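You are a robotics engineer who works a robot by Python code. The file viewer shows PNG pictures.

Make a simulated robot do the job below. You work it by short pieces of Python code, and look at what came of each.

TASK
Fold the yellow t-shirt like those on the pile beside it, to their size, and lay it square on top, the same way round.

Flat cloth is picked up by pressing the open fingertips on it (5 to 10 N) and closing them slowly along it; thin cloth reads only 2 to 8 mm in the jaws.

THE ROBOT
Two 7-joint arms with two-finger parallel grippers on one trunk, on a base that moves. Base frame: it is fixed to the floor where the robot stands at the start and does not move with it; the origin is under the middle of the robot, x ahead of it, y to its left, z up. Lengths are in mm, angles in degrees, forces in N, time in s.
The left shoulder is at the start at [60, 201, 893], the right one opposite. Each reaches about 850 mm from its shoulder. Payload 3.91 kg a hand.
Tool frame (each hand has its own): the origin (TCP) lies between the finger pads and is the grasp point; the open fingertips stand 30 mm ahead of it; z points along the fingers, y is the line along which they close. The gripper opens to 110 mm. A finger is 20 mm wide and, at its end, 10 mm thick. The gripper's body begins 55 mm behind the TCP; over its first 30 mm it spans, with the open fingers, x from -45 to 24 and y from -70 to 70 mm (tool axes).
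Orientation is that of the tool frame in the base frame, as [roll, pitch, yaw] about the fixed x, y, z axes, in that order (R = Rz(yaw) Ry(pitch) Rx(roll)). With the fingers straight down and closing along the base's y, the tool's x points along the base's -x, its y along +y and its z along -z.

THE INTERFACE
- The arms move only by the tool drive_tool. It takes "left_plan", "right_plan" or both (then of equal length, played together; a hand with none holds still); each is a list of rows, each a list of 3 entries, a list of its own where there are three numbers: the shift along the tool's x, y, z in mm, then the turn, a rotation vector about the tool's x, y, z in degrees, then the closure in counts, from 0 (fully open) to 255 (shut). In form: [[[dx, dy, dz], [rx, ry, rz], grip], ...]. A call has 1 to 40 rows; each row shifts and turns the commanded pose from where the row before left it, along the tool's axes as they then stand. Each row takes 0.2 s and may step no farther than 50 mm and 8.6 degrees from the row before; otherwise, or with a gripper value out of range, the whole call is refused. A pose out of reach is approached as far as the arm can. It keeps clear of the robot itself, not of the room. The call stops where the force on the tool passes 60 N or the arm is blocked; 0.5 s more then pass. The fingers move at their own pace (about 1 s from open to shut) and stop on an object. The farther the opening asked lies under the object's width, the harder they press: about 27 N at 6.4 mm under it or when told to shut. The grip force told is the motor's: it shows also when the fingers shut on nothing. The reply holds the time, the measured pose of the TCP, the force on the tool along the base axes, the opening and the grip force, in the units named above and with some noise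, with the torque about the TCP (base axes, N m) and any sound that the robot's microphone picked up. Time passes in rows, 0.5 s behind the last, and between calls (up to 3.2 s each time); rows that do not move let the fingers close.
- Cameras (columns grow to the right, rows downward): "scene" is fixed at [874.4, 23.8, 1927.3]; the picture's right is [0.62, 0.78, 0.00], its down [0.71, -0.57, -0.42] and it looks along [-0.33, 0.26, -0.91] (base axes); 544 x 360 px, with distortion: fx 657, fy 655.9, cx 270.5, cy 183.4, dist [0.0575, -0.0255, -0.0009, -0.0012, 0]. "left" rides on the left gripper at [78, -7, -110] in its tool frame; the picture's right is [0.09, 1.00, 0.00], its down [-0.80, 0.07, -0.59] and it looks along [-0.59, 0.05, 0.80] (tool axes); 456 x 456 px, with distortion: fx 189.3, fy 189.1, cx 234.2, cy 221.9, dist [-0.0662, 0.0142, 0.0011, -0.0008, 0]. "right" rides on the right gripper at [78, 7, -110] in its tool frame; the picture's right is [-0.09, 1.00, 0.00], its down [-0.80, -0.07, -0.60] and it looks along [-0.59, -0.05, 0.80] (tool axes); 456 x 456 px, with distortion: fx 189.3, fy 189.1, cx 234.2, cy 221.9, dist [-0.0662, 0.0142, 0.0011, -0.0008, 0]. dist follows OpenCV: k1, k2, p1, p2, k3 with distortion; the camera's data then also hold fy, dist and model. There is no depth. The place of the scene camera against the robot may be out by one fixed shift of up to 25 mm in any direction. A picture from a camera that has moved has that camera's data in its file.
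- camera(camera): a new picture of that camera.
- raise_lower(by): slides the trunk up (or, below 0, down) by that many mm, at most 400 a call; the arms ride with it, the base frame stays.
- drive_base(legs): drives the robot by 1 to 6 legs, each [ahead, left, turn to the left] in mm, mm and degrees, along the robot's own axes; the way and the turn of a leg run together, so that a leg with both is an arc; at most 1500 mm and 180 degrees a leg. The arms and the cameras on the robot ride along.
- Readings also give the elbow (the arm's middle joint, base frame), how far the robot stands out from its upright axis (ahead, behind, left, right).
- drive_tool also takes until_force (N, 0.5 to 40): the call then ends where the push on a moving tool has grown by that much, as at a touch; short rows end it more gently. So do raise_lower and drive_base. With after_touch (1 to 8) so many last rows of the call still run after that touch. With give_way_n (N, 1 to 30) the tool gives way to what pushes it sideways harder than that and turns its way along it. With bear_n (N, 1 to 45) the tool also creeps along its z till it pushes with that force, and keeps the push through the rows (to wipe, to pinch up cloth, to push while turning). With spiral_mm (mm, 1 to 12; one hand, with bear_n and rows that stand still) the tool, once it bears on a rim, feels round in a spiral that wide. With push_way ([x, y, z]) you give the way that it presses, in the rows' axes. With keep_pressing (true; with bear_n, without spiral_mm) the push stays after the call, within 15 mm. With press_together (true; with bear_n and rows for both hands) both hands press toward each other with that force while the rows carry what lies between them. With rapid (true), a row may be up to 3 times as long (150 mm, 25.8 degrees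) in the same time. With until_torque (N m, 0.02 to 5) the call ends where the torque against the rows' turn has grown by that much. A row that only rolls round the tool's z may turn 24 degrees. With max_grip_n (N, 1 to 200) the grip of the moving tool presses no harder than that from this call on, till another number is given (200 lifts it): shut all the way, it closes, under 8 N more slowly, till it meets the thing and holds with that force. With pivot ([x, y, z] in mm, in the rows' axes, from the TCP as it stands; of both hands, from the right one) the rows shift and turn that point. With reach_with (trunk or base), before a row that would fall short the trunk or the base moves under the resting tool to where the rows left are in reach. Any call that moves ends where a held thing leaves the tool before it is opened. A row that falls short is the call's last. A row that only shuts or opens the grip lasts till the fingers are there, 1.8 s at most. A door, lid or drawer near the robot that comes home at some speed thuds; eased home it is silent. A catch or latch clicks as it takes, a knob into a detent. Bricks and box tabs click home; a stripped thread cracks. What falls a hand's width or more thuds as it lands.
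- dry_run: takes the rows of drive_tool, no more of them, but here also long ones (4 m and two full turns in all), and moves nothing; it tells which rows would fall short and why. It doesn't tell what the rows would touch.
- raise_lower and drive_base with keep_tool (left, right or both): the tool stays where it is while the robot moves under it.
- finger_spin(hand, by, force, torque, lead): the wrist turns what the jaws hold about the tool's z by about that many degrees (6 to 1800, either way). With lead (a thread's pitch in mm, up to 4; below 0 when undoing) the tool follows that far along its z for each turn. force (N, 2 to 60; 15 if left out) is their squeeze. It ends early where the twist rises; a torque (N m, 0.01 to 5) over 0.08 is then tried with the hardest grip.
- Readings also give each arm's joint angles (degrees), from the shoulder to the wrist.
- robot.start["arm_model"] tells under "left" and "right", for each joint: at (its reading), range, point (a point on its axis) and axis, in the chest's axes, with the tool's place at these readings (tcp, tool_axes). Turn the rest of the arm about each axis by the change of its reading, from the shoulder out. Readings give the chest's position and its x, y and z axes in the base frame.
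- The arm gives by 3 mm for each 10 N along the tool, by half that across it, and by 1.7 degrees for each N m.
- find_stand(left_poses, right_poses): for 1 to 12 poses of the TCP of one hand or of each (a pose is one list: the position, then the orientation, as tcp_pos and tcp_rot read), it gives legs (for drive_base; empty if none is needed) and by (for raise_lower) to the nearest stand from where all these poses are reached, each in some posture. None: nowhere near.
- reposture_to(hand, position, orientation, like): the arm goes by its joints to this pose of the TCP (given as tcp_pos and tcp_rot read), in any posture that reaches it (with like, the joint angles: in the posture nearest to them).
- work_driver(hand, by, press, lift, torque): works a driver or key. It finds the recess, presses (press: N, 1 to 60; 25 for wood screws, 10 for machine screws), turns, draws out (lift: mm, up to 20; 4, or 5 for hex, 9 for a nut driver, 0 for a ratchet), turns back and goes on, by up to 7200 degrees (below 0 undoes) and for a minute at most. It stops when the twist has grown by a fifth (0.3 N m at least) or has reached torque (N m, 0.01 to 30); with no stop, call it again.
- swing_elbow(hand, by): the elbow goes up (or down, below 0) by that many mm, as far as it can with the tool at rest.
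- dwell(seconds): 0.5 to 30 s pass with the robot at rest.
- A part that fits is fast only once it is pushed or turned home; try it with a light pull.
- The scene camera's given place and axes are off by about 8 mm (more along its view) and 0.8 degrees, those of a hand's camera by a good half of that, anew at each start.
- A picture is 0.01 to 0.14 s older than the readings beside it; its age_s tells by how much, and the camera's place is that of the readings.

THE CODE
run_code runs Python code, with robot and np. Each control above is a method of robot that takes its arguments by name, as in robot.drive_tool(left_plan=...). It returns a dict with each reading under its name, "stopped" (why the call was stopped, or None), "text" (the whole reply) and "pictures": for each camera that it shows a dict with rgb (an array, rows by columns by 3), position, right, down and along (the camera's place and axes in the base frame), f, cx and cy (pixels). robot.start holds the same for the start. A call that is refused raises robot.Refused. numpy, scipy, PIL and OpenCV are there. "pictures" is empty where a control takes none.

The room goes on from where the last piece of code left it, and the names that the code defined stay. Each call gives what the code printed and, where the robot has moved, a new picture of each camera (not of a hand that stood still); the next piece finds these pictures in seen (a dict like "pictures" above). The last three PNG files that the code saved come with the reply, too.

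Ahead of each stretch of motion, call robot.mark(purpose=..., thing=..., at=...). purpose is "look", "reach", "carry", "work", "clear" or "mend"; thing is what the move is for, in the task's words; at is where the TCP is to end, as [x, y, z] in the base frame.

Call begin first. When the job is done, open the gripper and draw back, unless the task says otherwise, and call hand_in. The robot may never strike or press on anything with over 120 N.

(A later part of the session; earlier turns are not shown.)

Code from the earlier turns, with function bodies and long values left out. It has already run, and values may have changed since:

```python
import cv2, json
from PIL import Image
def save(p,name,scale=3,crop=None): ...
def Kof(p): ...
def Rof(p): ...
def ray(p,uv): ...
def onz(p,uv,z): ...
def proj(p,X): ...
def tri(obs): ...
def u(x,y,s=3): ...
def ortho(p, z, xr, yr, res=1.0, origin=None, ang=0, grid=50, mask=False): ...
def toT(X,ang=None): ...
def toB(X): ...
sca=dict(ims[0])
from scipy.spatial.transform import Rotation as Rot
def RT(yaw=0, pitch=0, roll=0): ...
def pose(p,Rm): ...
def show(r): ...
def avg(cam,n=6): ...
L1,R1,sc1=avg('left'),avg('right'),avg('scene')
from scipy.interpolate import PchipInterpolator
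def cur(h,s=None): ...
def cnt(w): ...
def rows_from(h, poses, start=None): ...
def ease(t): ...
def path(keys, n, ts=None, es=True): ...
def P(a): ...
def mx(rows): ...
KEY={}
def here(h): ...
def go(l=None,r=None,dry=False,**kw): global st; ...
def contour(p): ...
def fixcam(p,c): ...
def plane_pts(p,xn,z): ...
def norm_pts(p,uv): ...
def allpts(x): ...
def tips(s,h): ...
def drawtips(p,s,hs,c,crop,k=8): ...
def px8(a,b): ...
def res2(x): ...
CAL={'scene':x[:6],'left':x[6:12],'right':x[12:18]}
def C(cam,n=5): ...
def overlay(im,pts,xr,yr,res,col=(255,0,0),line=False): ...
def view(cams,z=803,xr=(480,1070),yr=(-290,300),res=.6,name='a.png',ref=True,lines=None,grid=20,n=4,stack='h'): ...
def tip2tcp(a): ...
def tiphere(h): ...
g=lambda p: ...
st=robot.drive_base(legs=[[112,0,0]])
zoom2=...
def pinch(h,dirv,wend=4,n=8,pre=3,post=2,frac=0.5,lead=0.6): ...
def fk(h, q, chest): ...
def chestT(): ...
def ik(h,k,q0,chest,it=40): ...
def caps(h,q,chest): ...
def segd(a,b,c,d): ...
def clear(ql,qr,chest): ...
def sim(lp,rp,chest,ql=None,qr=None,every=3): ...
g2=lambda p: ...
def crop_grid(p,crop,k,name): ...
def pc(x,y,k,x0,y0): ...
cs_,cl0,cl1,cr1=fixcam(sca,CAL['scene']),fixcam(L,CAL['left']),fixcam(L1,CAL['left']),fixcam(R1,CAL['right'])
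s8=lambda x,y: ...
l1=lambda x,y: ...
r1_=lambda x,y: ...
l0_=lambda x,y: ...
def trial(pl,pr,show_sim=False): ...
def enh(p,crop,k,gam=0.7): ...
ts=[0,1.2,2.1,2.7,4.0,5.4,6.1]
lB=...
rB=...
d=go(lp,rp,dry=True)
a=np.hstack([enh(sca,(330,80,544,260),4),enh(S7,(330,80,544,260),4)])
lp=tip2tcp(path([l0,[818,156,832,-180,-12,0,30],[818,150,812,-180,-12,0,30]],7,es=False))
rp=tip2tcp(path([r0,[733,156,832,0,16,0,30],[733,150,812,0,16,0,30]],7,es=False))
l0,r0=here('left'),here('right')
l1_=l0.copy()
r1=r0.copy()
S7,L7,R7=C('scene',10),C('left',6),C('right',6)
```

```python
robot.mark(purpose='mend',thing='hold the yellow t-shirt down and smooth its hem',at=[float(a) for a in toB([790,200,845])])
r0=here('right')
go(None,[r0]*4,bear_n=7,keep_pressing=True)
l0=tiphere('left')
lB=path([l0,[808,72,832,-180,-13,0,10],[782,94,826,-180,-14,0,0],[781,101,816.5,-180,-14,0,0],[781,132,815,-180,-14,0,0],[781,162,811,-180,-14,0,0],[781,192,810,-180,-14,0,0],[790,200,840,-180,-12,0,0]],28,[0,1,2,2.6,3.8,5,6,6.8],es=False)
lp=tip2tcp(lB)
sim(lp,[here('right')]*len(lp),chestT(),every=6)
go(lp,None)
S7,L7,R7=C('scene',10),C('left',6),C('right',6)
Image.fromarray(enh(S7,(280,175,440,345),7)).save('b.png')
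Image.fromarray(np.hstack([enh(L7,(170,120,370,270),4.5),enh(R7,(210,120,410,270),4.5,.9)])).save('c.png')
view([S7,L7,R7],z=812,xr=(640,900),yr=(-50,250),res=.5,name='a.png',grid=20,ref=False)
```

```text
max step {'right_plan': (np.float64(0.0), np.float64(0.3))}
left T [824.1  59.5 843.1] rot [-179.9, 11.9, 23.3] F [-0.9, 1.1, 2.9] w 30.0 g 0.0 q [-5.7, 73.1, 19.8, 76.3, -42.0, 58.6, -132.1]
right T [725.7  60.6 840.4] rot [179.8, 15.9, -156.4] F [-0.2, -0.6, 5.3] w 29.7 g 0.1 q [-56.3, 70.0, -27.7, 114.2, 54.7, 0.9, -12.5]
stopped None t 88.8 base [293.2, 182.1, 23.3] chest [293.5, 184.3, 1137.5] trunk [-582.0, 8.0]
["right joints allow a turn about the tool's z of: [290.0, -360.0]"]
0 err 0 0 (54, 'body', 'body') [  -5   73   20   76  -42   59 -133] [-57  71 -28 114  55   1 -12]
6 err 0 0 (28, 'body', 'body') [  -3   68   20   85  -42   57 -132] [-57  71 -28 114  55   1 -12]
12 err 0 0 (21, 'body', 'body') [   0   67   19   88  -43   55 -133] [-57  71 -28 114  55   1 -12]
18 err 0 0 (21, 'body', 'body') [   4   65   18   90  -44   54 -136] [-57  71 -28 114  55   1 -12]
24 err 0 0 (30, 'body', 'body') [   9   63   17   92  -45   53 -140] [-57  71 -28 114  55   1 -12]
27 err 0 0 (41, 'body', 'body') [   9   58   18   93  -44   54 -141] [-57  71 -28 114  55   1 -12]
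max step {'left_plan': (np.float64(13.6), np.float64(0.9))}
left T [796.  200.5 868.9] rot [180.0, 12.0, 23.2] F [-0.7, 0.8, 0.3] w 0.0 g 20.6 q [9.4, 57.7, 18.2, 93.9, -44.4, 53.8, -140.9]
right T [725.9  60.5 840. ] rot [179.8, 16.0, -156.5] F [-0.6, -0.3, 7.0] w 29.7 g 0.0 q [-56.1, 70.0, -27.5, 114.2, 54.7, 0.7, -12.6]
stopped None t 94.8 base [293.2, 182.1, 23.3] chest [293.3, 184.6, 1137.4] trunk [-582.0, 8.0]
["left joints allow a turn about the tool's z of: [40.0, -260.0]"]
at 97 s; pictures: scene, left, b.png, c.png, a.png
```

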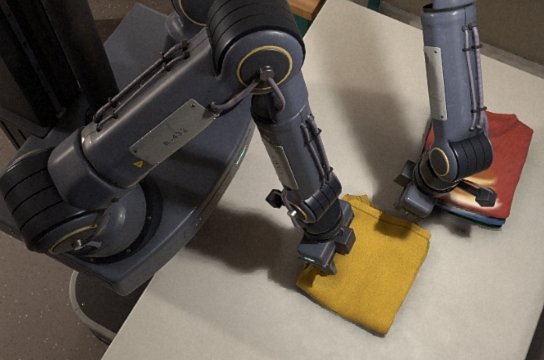

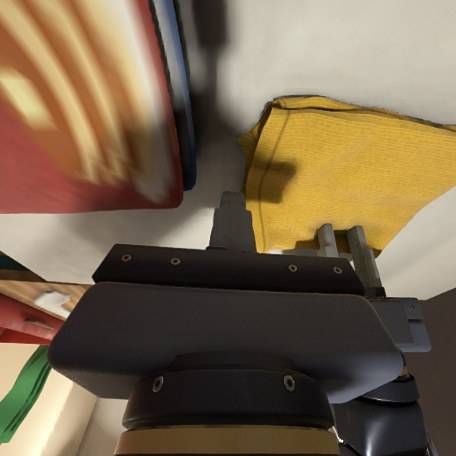

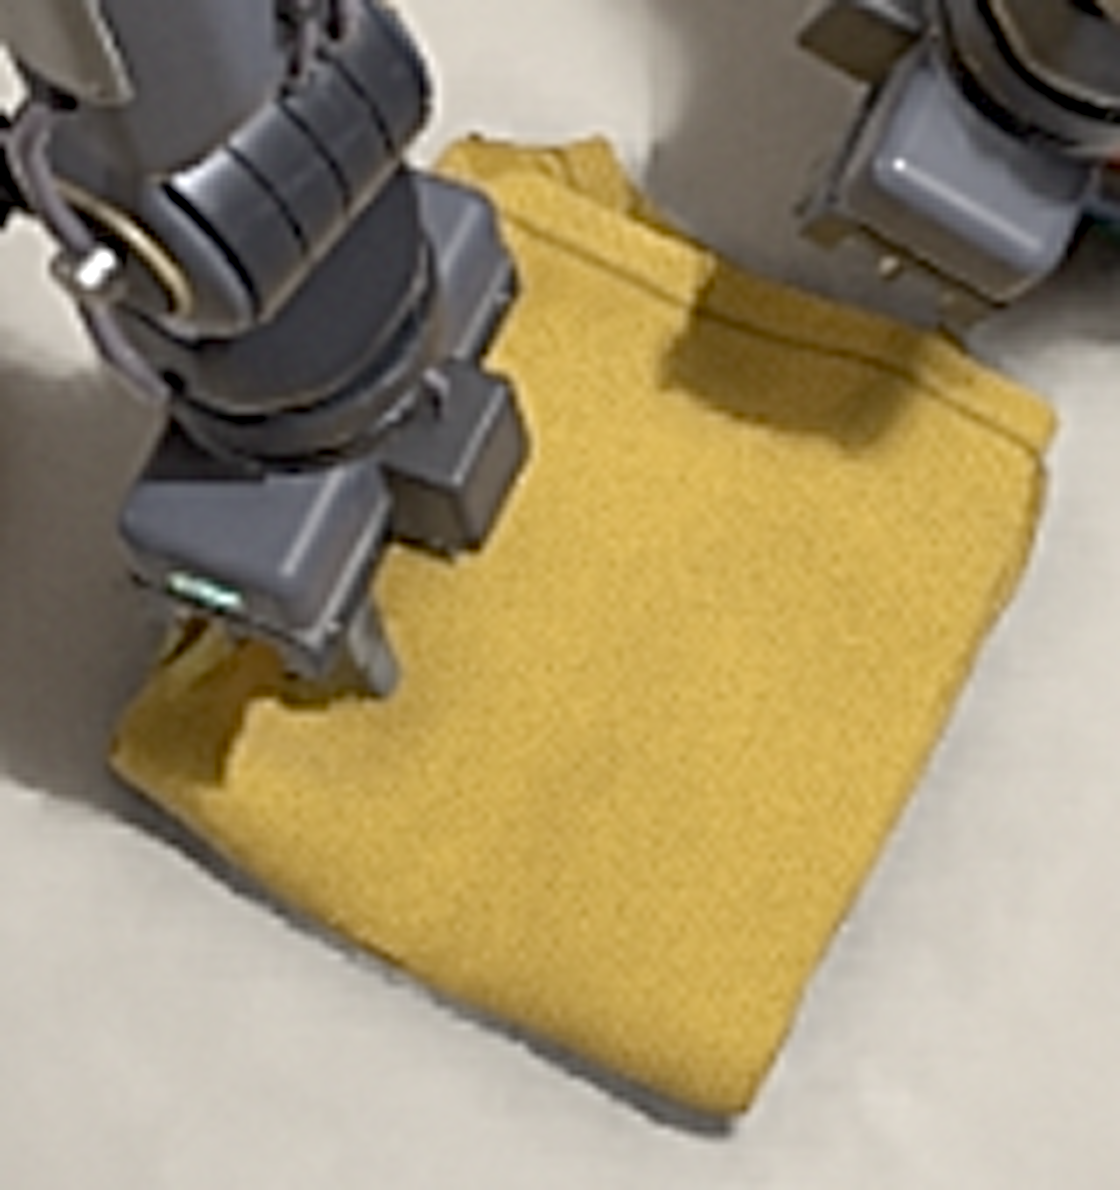

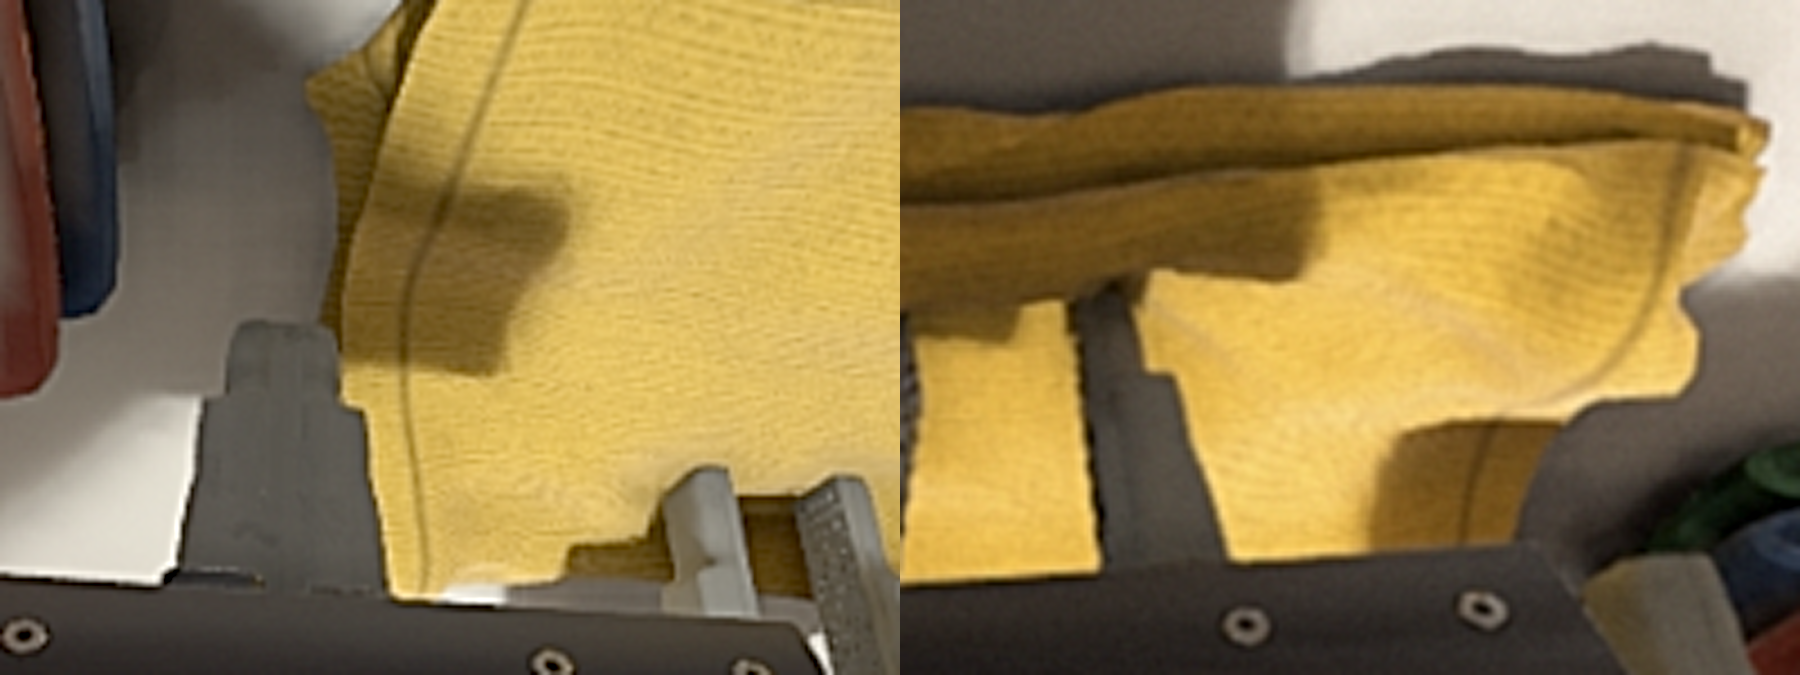

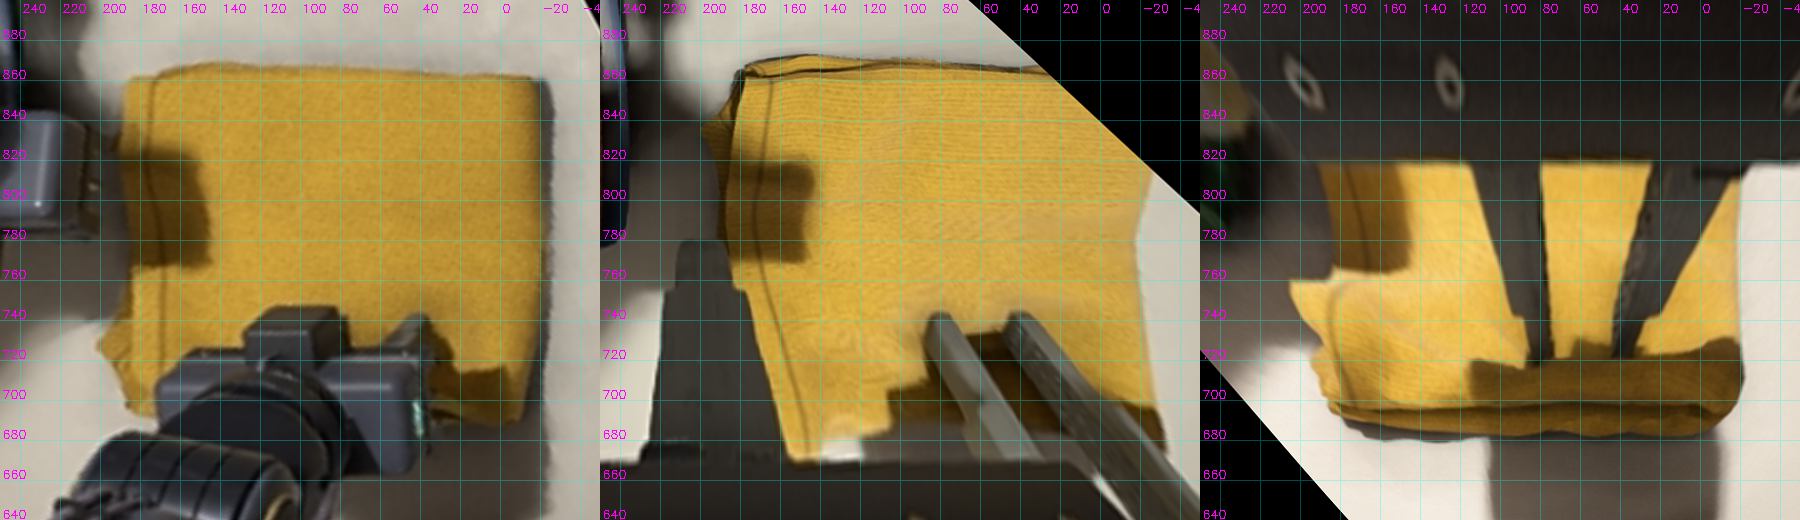

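```python
print('left wall',[toT(onz(fixcam(L1,CAL['left']),q,0)).round() for q in [(392,100),(348,192),(320,195)]])
def yawed(k,psi):
    k=np.array(k,float);M=Rot.from_euler('z',psi,degrees=True)*Rot.from_euler('XYZ',[k[5],-k[4],k[3]],degrees=True)
    a=M.as_euler('XYZ',degrees=True);y=a[2]+360*round((k[3]+psi-a[2])/360);k[3:6]=[y,-a[1],a[0]];return k
def ride(k,c0,c1):
    d=c1[3]-c0[3];k=yawed(k,d);k[:3]=Rot.from_euler('z',d,degrees=True).apply(k[:3]-np.array(c0[:3]))+np.array(c1[:3]);return k
def pair(M,th,gam,beta,roll,w,half=70):
    # M: middle of the fingertips; th: direction from right hand to left hand
    c,s=np.cos(np.radians(th)),np.sin(np.radians(th));e=np.array([c,s,0])*half
    l=yawed(np.r_[np.array(M)+e,-180,gam*c-beta,roll-gam*s,w],th);r=yawed(np.r_[np.array(M)-e,0,gam*c+beta,roll-gam*s,w],th)
    return l,r
def pairpath(keys,n,ts,es=True,half=70):
    k=np.array(keys,float);ts=np.array(ts,float)/ts[-1];t=np.arange(1,n+1)/n;v=PchipInterpolator(ts,k)(ease(t) if es else t)
    o=[pair(a[:3],*a[3:],half=half) for a in v];return np.array([a for a,b in o]),np.array([b for a,b in o])
c0=chestT();c1=np.array([375,240,1137,10.])
gl,gr=pair([776,0,822],0,14,7,45,50)
l1_=path([tiphere('left'),[835,80,862,-180,2,20,40],[846,-8,850,-180,7,45,50],gl],16);r1=path([tiphere('right'),[718,35,850,0,19,20,45],[706,-8,850,0,21,45,50],gr],16)
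print('reach');ql,qr=sim(tip2tcp(l1_),tip2tcp(r1),c0,every=4)
l2,r2=pairpath([[776,-12,810,0,14,7,45,0],[776,20,900,0,12,7,30,0],[776,80,1010,0,10,7,10,0],[776,130,1105,0,8,7,0,0]],16,[0,1,2,3])
print('lift');ql,qr=sim(tip2tcp(l2),tip2tcp(r2),c0,ql,qr,every=4)
m=ride(np.r_[776,130,1105,0,0,0,0],c0,c1);print(m.round())
l3,r3=pairpath([[*m[:3],10,8,7,0,0],[805,465,1105,97,3,8,0,0],[851,512,1085,185.3,10,7,-10,0]],30,[0,1,2])
print('turn');ql,qr=sim(tip2tcp(l3),tip2tcp(r3),c1,ql,qr,every=3)
l4,r4=pairpath([[851,512,1085,185.3,10,7,-10,0],[852,495,1040,185.3,10,7,-15,0],[863,380,970,185.3,8,7,-35,0],[875,255,872,185.3,6,7,-48,0]],20,[0,1,2.5,4])
print('lay');ql,qr=sim(tip2tcp(l4),tip2tcp(r4),c1,ql,qr,every=3);print(l4[-1].round(),r4[-1].round())
```

```text
left wall [array([ 487., 1311.,    0.]), array([1094., 1300.,    0.]), array([1140., 1093.,    0.])]
reach
0 err 0 0 (42, 'body', 'body') [   8   58   18   93  -45   54 -139] [-53  68 -24 116  54  -2 -14]
4 err 0 0 (54, 'body', 'body') [  -7   61   14   90  -50   56 -126] [-25  55  -2 126  36 -20 -13]
8 err 0 0 (74, 'body', 'body') [ -25   73    9   74  -53   70 -115] [ 16  56  18 134   0 -28  -6]
12 err 0 0 (57, 'fore', 'wrist') [ -39   96    5   41  -54   93 -121] [ 42  62  27 133 -21 -21  -5]
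15 err 0 0 (57, 'fore', 'wrist') [ -38   99    4   41  -55   91 -120] [ 41  68  25 131 -22 -24  -7]
lift
0 err 0 0 (56, 'fore', 'wrist') [ -38  100    5   38  -55   91 -120] [ 42  67  24 130 -23 -23  -7]
4 err 0 0 (63, 'fore', 'wrist') [ -34   81    8   59  -53   83 -117] [ 16  50  20 137   1 -23  -4]
8 err 0 0 (55, 'fore', 'wrist') [ -21   56   16   79  -46   72 -124] [-70  37 -41 127  36  14   2]
12 err 0 0 (35, 'fore', 'wrist') [ -10   41   23   81  -37   74 -136] [-94  47 -62 108  23  47  23]
15 err 0 0 (21, 'fore', 'wrist') [  -7   37   25   79  -33   78 -141] [-96  48 -64 100  21  57  27]
[ 789.  391. 1105.   10.   -0.   -0.    0.]
turn
0 err 0 0 (24, 'fore', 'wrist') [  -6   37   25   80  -32   77 -140] [-95  49 -63  99  20  58  25]
3 err 0 0 (40, 'fore', 'wrist') [  -3   35   23   80  -29   77 -134] [-92  46 -59  99  18  57  14]
6 err 0 0 (60, 'fore', 'wrist') [   0   32   20   81  -25   77 -124] [-85  42 -54  98  15  57  -2]
9 err 0 0 (76, 'wrist', 'wrist') [   2   28   16   84  -21   75 -111] [-76  40 -46  94  13  58 -23]
12 err 0 0 (68, 'wrist', 'wrist') [  4  23  12  89 -17  71 -95] [-65  42 -38  86  12  62 -45]
15 err 0 0 (64, 'wrist', 'wrist') [  4  17   8  95 -15  66 -77] [-55  46 -30  75  10  68 -68]
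18 err 0 0 (65, 'wrist', 'wrist') [  1  12   5 103 -17  58 -54] [-48  53 -24  62   8  74 -88]
21 err 0 0 (72, 'wrist', 'wrist') [ -4   9   3 110 -23  52 -26] [ -44   60  -19   49    5   78 -106]
24 err 0 0 (59, 'wrist', 'fore') [-10   9   1 113 -32  49   2] [ -41   67  -16   37    3   81 -122]
27 err 0 0 (33, 'wrist', 'fore') [-15  12   1 113 -39  50  24] [ -39   74  -13   24    1   86 -135]
29 err 0 0 (18, 'wrist', 'fore') [-17  13   0 113 -41  51  33] [ -39   78  -13   16    1   90 -140]
lay
0 err 0 0 (18, 'wrist', 'fore') [-17  14   0 113 -42  50  34] [ -39   77  -12   18    1   88 -140]
3 err 0 0 (22, 'wrist', 'fore') [-18  17  -1 115 -46  48  40] [ -38   73  -12   31    2   79 -141]
6 err 0 0 (25, 'wrist', 'fore') [-24  24  -2 116 -54  48  52] [ -35   67  -10   47    4   65 -146]
9 err 0 0 (26, 'wrist', 'fore') [-35  40  -2 111 -59  58  67] [ -23   58   -3   67   10   49 -160]
12 err 0 0 (35, 'wrist', 'fore') [-43  57  -2  99 -56  68  73] [  -1   57   14   77    6   41 -172]
15 err 0 0 (37, 'wrist', 'fore') [-48  72  -1  85 -54  76  74] [  21   64   34   79  -11   41 -172]
18 err 0 0 (29, 'wrist', 'fore') [-50  83   0  72 -52  82  72] [  34   72   46   77  -25   45 -172]
19 err 0 0 (27, 'wrist', 'fore') [-51  85   0  69 -51  83  72] [  36   74   49   77  -27   46 -172]
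[805. 249. 872.   4.   9.  48.   0.] [945. 261. 872. 184.  -5.  47.   0.]
at 97 s; pictures: none, as the robot has not moved
```

```python
for c1 in ([375,240,1137,20.],[385,250,1137,16.]):
    ql,qr=sim(tip2tcp(l1_),tip2tcp(r1),c0,every=0);ql,qr=sim(tip2tcp(l2),tip2tcp(r2),c0,ql,qr,every=0)
    m=ride(np.r_[776,130,1105,0,0,0,0],c0,c1);print(c1,m.round())
    l3,r3=pairpath([[*m[:3],c1[3],8,7,0,0],[805,485,1105,100,3,8,0,0],[851,512,1085,185.3,10,7,-10,0]],30,[0,1,2])
    ql,qr=sim(tip2tcp(l3),tip2tcp(r3),c1,ql,qr,every=14);ql,qr=sim(tip2tcp(l4),tip2tcp(r4),c1,ql,qr,every=5)
lp=tip2tcp(path([tiphere('left'),[832,90,860,-180,1,20,40],[846,-10,852,-180,7,45,50]],15,ts=[0,1,2]))
rp=tip2tcp(path([tiphere('right'),[720,42,850,0,19,20,45],[706,-10,852,0,21,45,50]],15,ts=[0,1,2]))
d=go(lp,rp,dry=True)
if 'every row' in d['text']:
    robot.mark(purpose='reach',thing='fold of the yellow t-shirt',at=[float(a) for a in toB(lp[-1,:3])])
    go(lp,rp)
    S7,L7,R7=C('scene',10),C('left',6),C('right',6)
    save(L7,'b.png',4,(80,60,400,300));save(R7,'c.png',4,(80,60,400,300))
    view([S7,L7,R7],z=814,xr=(640,900),yr=(-70,230),res=.5,name='a.png',grid=20,ref=False)
```

```text
[375, 240, 1137, 20.0] [ 756.  460. 1105.   20.   -0.   -0.    0.]
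0 err 0 0 (22, 'fore', 'wrist') [  -5   37   25   79  -31   77 -141] [-95  49 -63  98  19  60  25]
14 err 0 0 (65, 'wrist', 'wrist') [ -3  27  11  85 -17  70 -82] [-55  40 -37  83  10  64 -61]
28 err 0 0 (32, 'wrist', 'fore') [-30  22  -8 106 -35  49  24] [ -34   62  -15   42    0   77 -137]
29 err 0 0 (25, 'wrist', 'fore') [-32  22  -8 106 -35  50  28] [ -34   63  -15   41    0   78 -139]
0 err 0 0 (26, 'wrist', 'fore') [-32  23  -8 106 -36  49  28] [ -34   63  -15   42    0   77 -139]
5 err 0 0 (36, 'wrist', 'fore') [-37  29 -11 109 -43  45  39] [ -31   59  -13   56    2   63 -143]
10 err 0 0 (39, 'wrist', 'fore') [-54  53 -13 100 -48  56  59] [  -8   48    0   82   13   40 -168]
15 err 0 0 (46, 'wrist', 'fore') [-62  77 -10  77 -44  72  63] [  36   58   38   88  -12   37 -172]
19 err 0 0 (35, 'wrist', 'fore') [-64  91  -9  60 -42  81  62] [  51   69   51   85  -28   43 -172]
[385, 250, 1137, 16.0] [ 781.  443. 1105.   16.   -0.   -0.    0.]
0 err 0 0 (23, 'fore', 'wrist') [  -5   37   25   79  -31   77 -141] [-95  49 -63  99  19  59  25]
14 err 0 0 (65, 'wrist', 'wrist') [  0  22  10  91 -16  68 -81] [-57  41 -35  83  10  64 -61]
28 err 0 0 (33, 'wrist', 'fore') [-25  17  -3 111 -38  50  29] [ -37   63  -14   42    0   77 -137]
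29 err 0 0 (26, 'wrist', 'fore') [-26  18  -3 110 -39  51  33] [ -37   64  -13   41    0   78 -139]
0 err 0 0 (27, 'wrist', 'fore') [-26  18  -3 111 -40  50  34] [ -37   64  -13   42    0   77 -139]
5 err 0 0 (33, 'wrist', 'fore') [-31  25  -5 114 -48  47  46] [ -34   60  -12   56    2   63 -143]
10 err 0 0 (37, 'wrist', 'fore') [-48  50  -6 103 -53  60  66] [ -10   49    1   82   12   41 -168]
15 err 0 0 (44, 'wrist', 'fore') [-56  75  -4  80 -49  75  69] [  32   59   37   88  -13   37 -172]
19 err 0 0 (33, 'wrist', 'fore') [-59  89  -3  64 -47  83  67] [  48   70   50   85  -28   43 -172]
max step {'left_plan': (np.float64(20.6), np.float64(4.2)), 'right_plan': (np.float64(10.2), np.float64(4.0))}
every row is in reach
max step {'left_plan': (np.float64(20.6), np.float64(4.2)), 'right_plan': (np.float64(10.2), np.float64(4.0))}
left T [842.6 -31.2 872.7] rot [-134.6, -4.9, 18.4] F [0.9, -1.1, -0.2] w 48.2 g 0.0 q [-39.1, 95.4, 4.6, 41.6, -54.2, 93.6, -120.3]
right T [695.1 -29.3 870. ] rot [133.3, 15.1, -171.9] F [0.1, -0.5, -0.3] w 48.7 g 0.0 q [40.7, 61.5, 26.4, 134.0, -21.6, -22.5, -4.1]
stopped None t 104.8 base [293.2, 182.1, 23.3] chest [294.7, 182.5, 1137.4] trunk [-582.0, 8.0]
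["left joints allow a turn about the tool's z of: [50.0, -310.0]", "right joints allow a turn about the tool's z of: [290.0, -240.0]"]
at 105 s; pictures: scene, right, left, b.png, c.png, a.png
```

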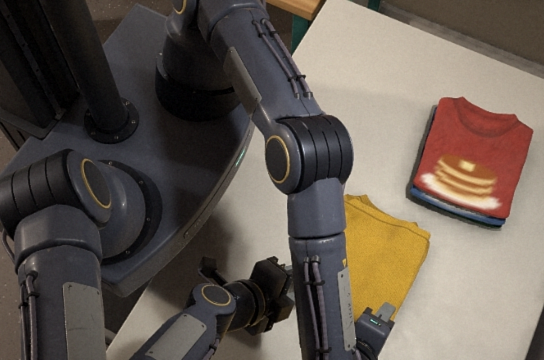

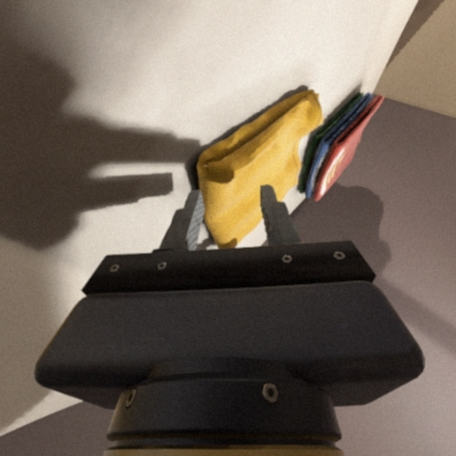

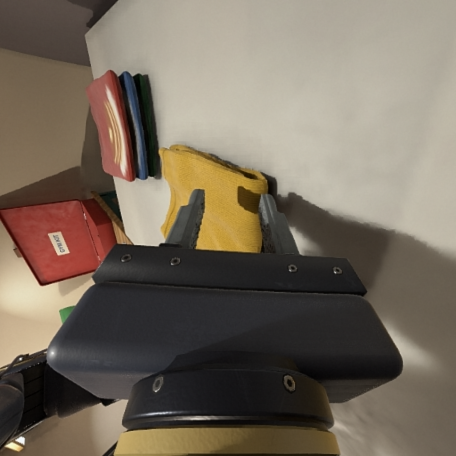

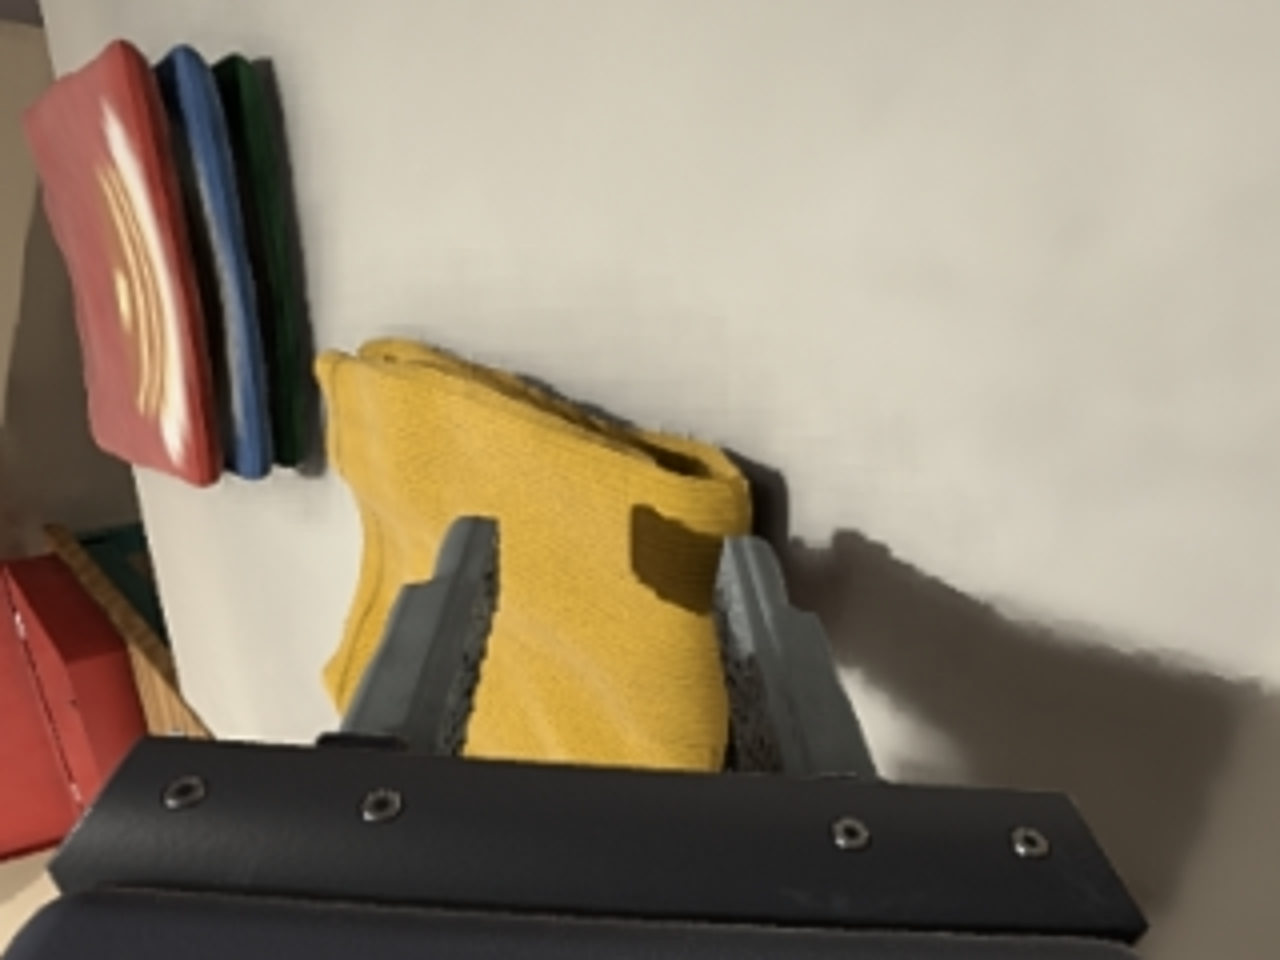

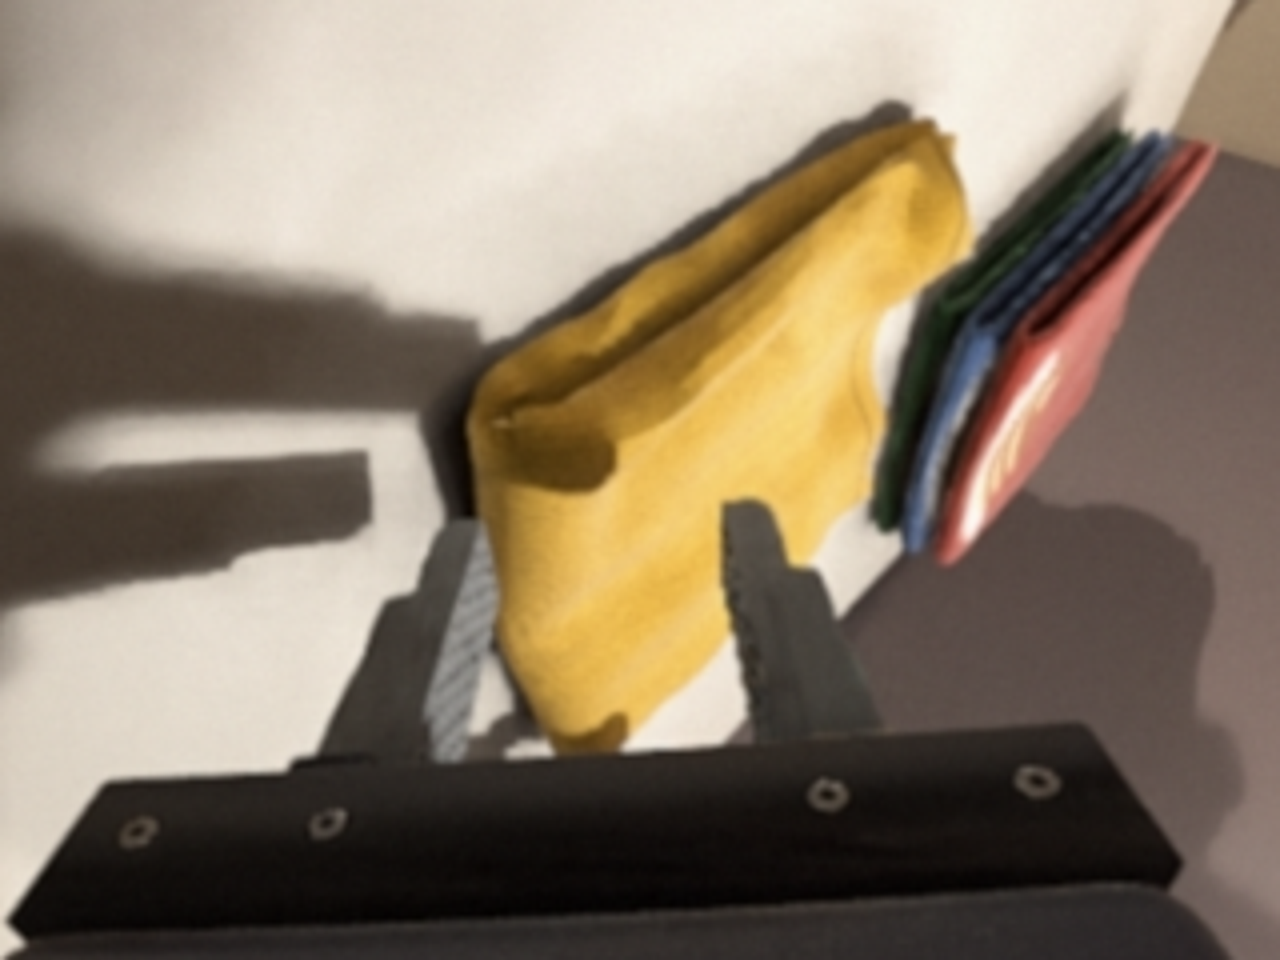

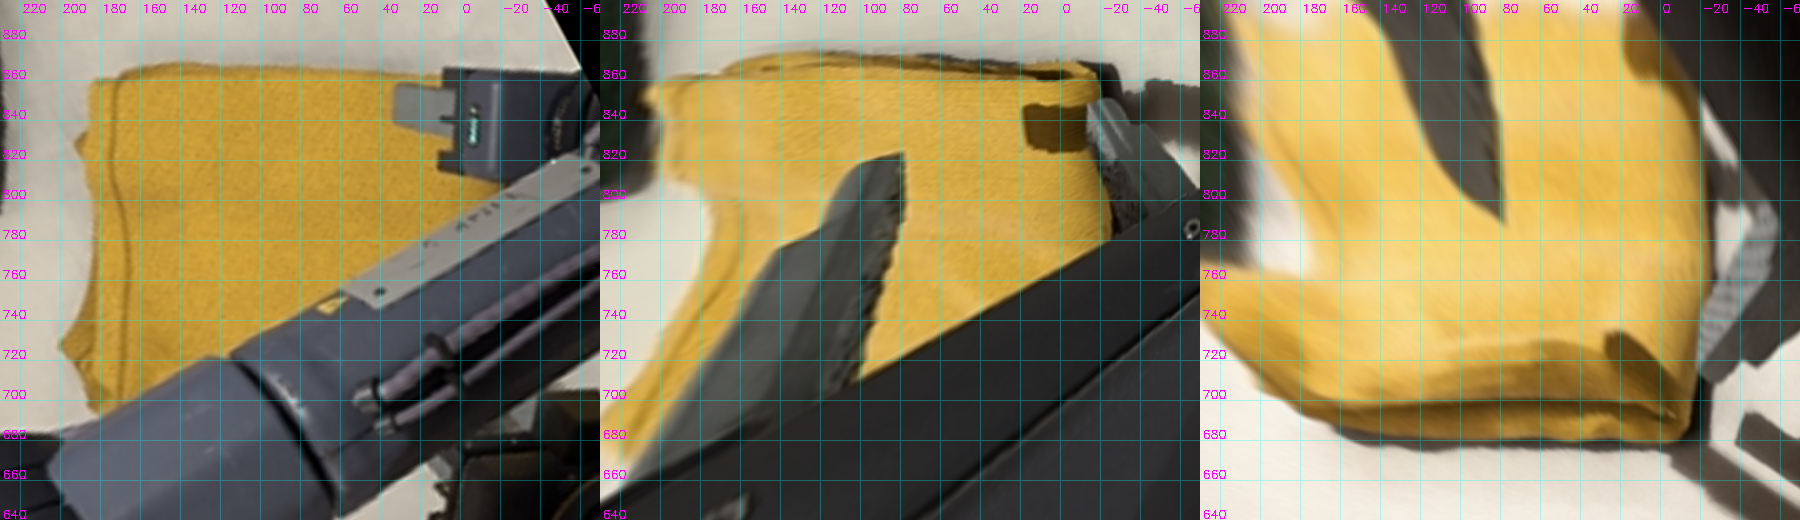

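```python
def side(p,u0,vr=(-60,60),zr=(790,870),res=.15,hs=()):
    vs=np.arange(vr[1],vr[0],-res);zs=np.arange(zr[1],zr[0],-res);Z,V=np.meshgrid(zs,vs,indexing='ij')
    X=toB(np.stack([np.full_like(V,u0),V,Z],-1).reshape(-1,3));q=proj(p,X).astype(np.float32)
    im=cv2.remap(np.ascontiguousarray(p['rgb']),q[:,0].reshape(V.shape),q[:,1].reshape(V.shape),cv2.INTER_CUBIC);im=(255*(im/255.)**.75).astype(np.uint8);ov=im.copy()
    for a in range(int(np.ceil(zr[0]/10)*10),zr[1],10):
        r=int((zr[1]-a)/res);cv2.line(ov,(0,r),(im.shape[1],r),(0,255,255),1);cv2.putText(im,str(a),(2,r-2),0,.45,(255,0,255),1)
    for a in range(int(np.ceil(vr[0]/10)*10),vr[1],10):
        r=int((vr[1]-a)/res);cv2.line(ov,(r,0),(r,im.shape[0]),(0,255,255),1);cv2.putText(im,str(a),(r+2,12),0,.45,(255,0,255),1)
    return cv2.addWeighted(im,.7,ov,.3,0)
Image.fromarray(np.vstack([np.hstack([side(L7,862),side(L7,846)]),np.hstack([side(R7,690),side(R7,706)])])).save('a.png')
# top of the fold from the upper finger's view in both hand cameras
for nm,a,b in (('near shadow tip',None,None),): pass
for nm,v in {'green far fold corner':[(L7,pc(235,58,4,80,60)),(cs_,pc(888,1175,8,390,80))],'blue far':[(L7,pc(182,48,4,80,60)),(cs_,pc(920,1135,8,390,80))],'red far':[(L7,pc(122,42,4,80,60)),(cs_,pc(945,1085,8,390,80))],
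  'green sh near':[(R7,pc(1125,135,4,80,60)),l1(1078,252),l0_(930,220)],'green tip':[l1(1142,385),(R7,pc(1133,138,4,80,60))],'green fold near':[(R7,pc(935,305,4,80,60)),l1(228,250),l0_(140,470)]}.items():
    X,e=tri(v);print(nm,toT(X).round(1),e)
```

```text
green far fold corner [965.5 255.7 814.5] [1.0, 1.0]
blue far [965.6 257.5 834. ] [1.0, 1.0]
red far [963.8 259.9 854.6] [1.5, 1.5]
green sh near [782.6 438.  810.6] [3.4, 1.6, 2.0]
green tip [801.7 458.2 816.5] [8.4, 8.4]
green fold near [798.4 246.9 806.9] [0.8, 0.2, 0.7]
at 105 s; pictures: a.png
```

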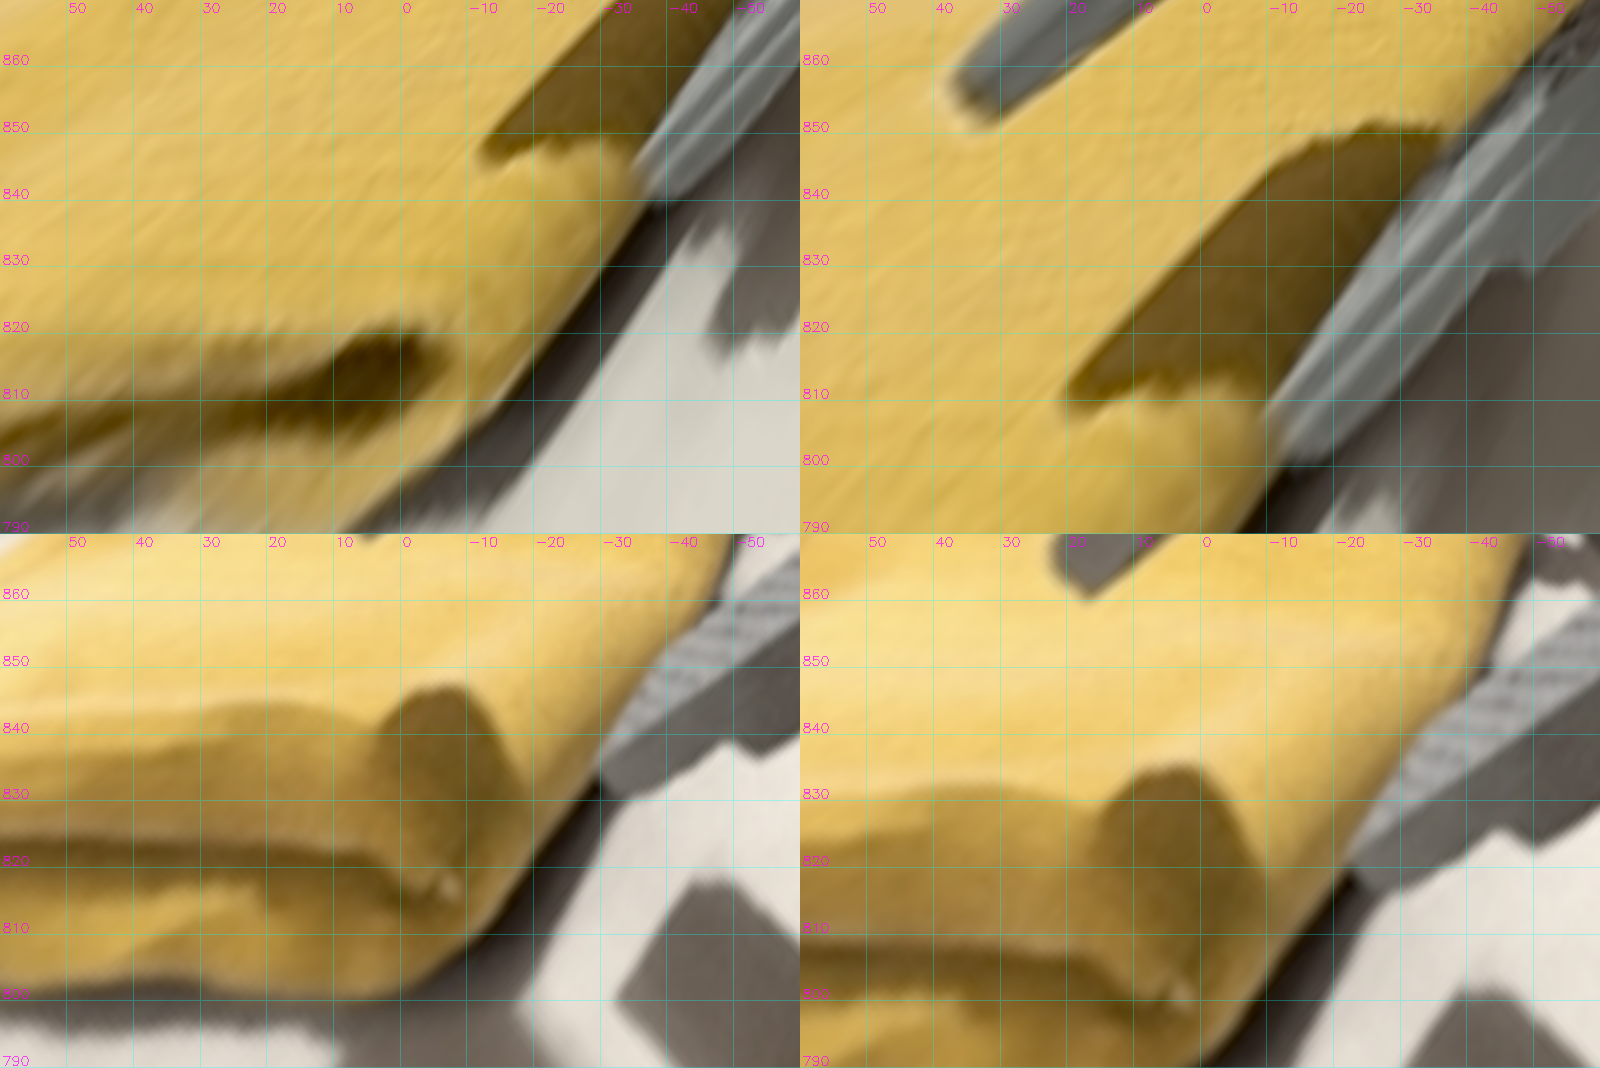

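```python
def fromT(u_,vT,zT,yaw,pit,rol,w):
    n=np.array([np.cos(np.radians(rol)),np.sin(np.radians(rol))]);return [u_,vT+n[0]*w/2,zT+n[1]*w/2,yaw,pit,rol,w]
lp=tip2tcp(path([tiphere('left'),fromT(846,-22,818,-180,7,41,37),fromT(846,-19,805,-180,7,41,37)],8,ts=[0,1,2],es=False))
rp=tip2tcp(path([tiphere('right'),fromT(707,-20,819.5,0,21,45,41),fromT(707,-17,806.5,0,21,45,41)],8,ts=[0,1,2],es=False))
robot.mark(purpose='reach',thing='fold of the yellow t-shirt',at=[float(a) for a in toB(lp[-1,:3])])
d=go(lp,rp,dry=True)
if 'every row' in d['text']:
    go(lp,rp,until_force=2)
    def lowT(h):
        k=tiphere(h);n=np.array([0,np.cos(np.radians(k[5])),np.sin(np.radians(k[5]))]);return (k[:3]-n*st[h+'_grip_width']/2).round(1)
    print(lowT('left'),lowT('right'))
    L3,R3=C('left'),C('right');zoom2(L3,R3)
```

```text
max step {'left_plan': (np.float64(5.8), np.float64(1.7)), 'right_plan': (np.float64(4.5), np.float64(0.5))}
every row is in reach
max step {'left_plan': (np.float64(5.8), np.float64(1.7)), 'right_plan': (np.float64(4.5), np.float64(0.5))}
left T [842.2 -25.6 842.8] rot [-138.6, -5.2, 18.8] F [0.4, -1.2, 0.6] w 38.1 g 0.0 q [-37.0, 95.6, 5.0, 44.9, -54.1, 87.3, -117.7]
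right T [696.1 -23.4 844.6] rot [133.2, 14.3, -172.0] F [0.1, -0.4, 0.0] w 42.0 g 0.0 q [40.4, 66.6, 24.5, 130.9, -22.8, -23.6, -5.1]
stopped stopped in row 8 (left hand): the force on the tool changed by as much as was asked; the commanded pose now lies on the row's line, as far along as the tool got t 107.1 base [293.2, 182.1, 23.3] chest [294.6, 182.4, 1137.3] trunk [-582.0, 8.0]
["left joints allow a turn about the tool's z of: [50.0, -310.0]", "right joints allow a turn about the tool's z of: [290.0, -240.0]", "stopped in row 8 (left hand): the force on the tool changed by as much as was asked; the commanded pose now lies on the row's line, as far along as the tool got"]
[845.8 -20.4 807.8] [706.9 -18.4 809.9]
at 107 s; pictures: scene, right, left, a.png
```

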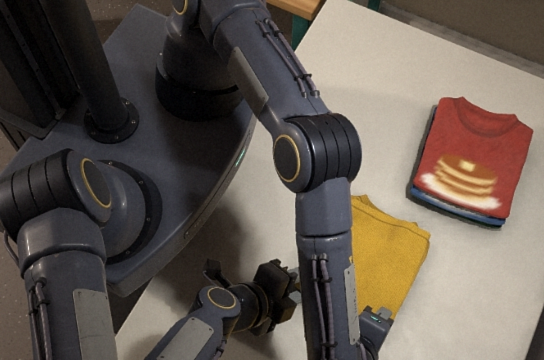

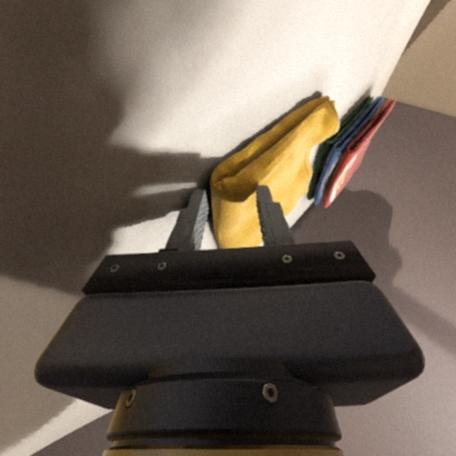

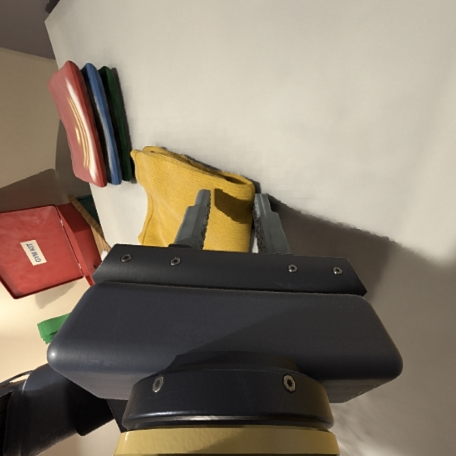

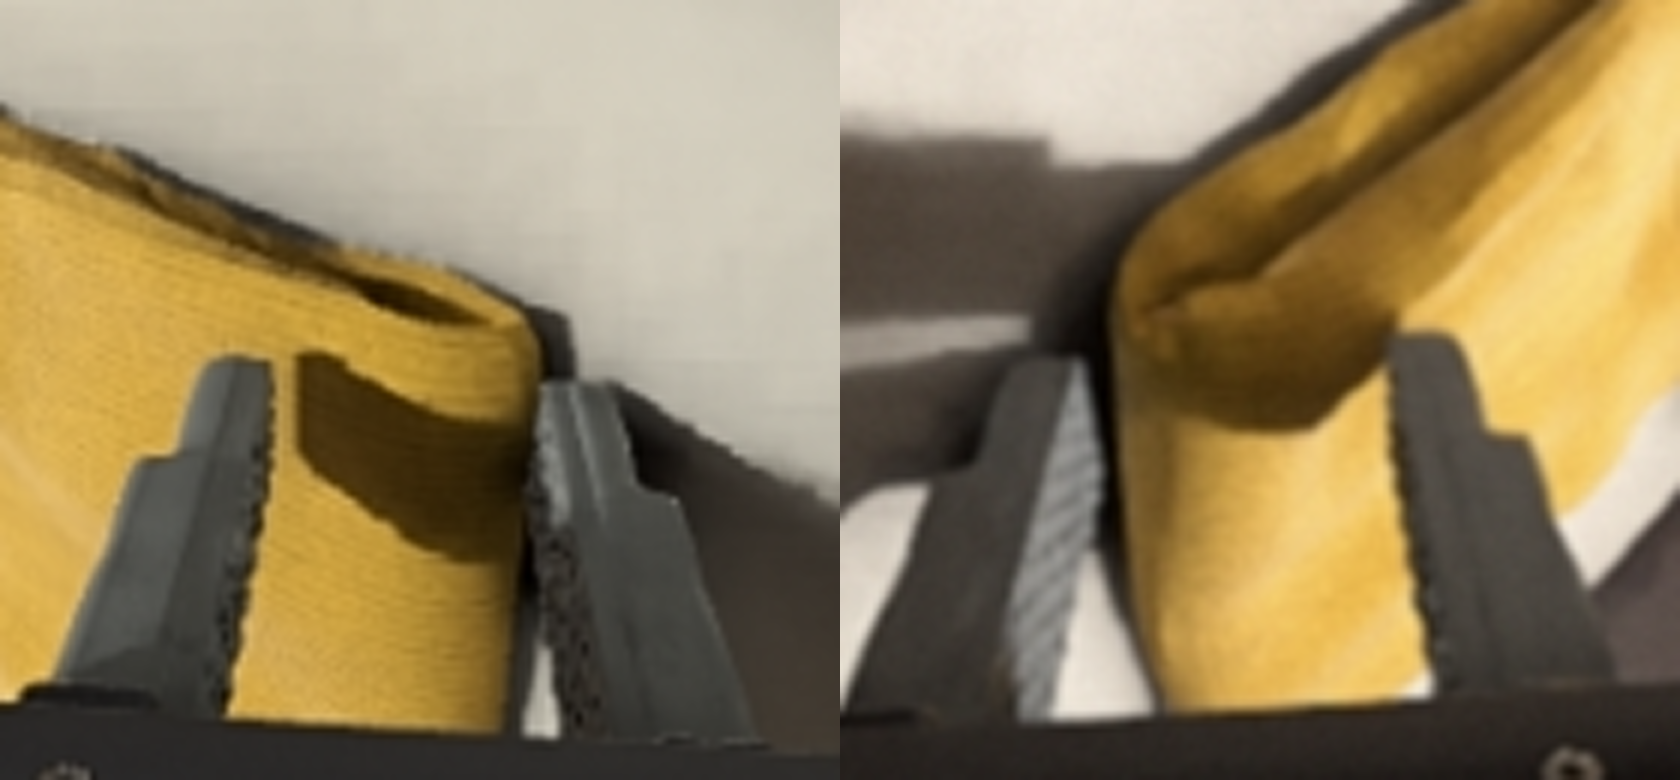

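```python
def closeT(h,adv,w0,n=8,wend=7,dz=0.4):
    T=lowT(h);k=KEY[h];out=[]
    for f in (0.4,0.8,1.0): out.append(fromT(T[0],T[1]+adv*f,T[2]+dz,k[3],k[4],k[5],w0)[:6]+[k[6]])
    for i in range(1,n+1):
        w=w0*(1-i/n);out.append(fromT(T[0],T[1]+adv+2*i/n,T[2]+dz,k[3],k[4],k[5],max(w0*(1-(i+.3)/n),wend))[:6]+[w])
    return tip2tcp(out+[out[-1]]*3)
robot.mark(purpose='work',thing='grip the fold of the yellow t-shirt',at=[float(a) for a in toB([842,-26,833])])
go(closeT('left',9,38),closeT('right',11,42))
L3,R3=C('left'),C('right');zoom2(L3,R3)
view(['scene'],z=814,xr=(640,900),yr=(-70,230),res=.4,name='b.png',grid=20,ref=False)
```

```text
max step {'left_plan': (np.float64(3.6), np.float64(0.2)), 'right_plan': (np.float64(4.4), np.float64(0.4))}
left T [842.6 -26.4 833.5] rot [-138.8, -5.3, 18.9] F [-0.2, -0.8, 3.2] w 7.8 g 15.0 q [-36.8, 97.0, 4.9, 43.5, -54.0, 86.8, -117.7]
right T [696.1 -22.1 833.3] rot [132.7, 14.5, -172.1] F [0.1, 0.1, 1.9] w 8.1 g 14.1 q [41.4, 69.2, 23.9, 129.5, -24.5, -24.1, -5.7]
stopped None t 115.6 base [293.2, 182.1, 23.3] chest [294.4, 182.5, 1137.4] trunk [-582.0, 8.0]
["left joints allow a turn about the tool's z of: [50.0, -310.0]", "right joints allow a turn about the tool's z of: [300.0, -230.0]"]
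at 116 s; pictures: scene, right, left, a.png, b.png
```

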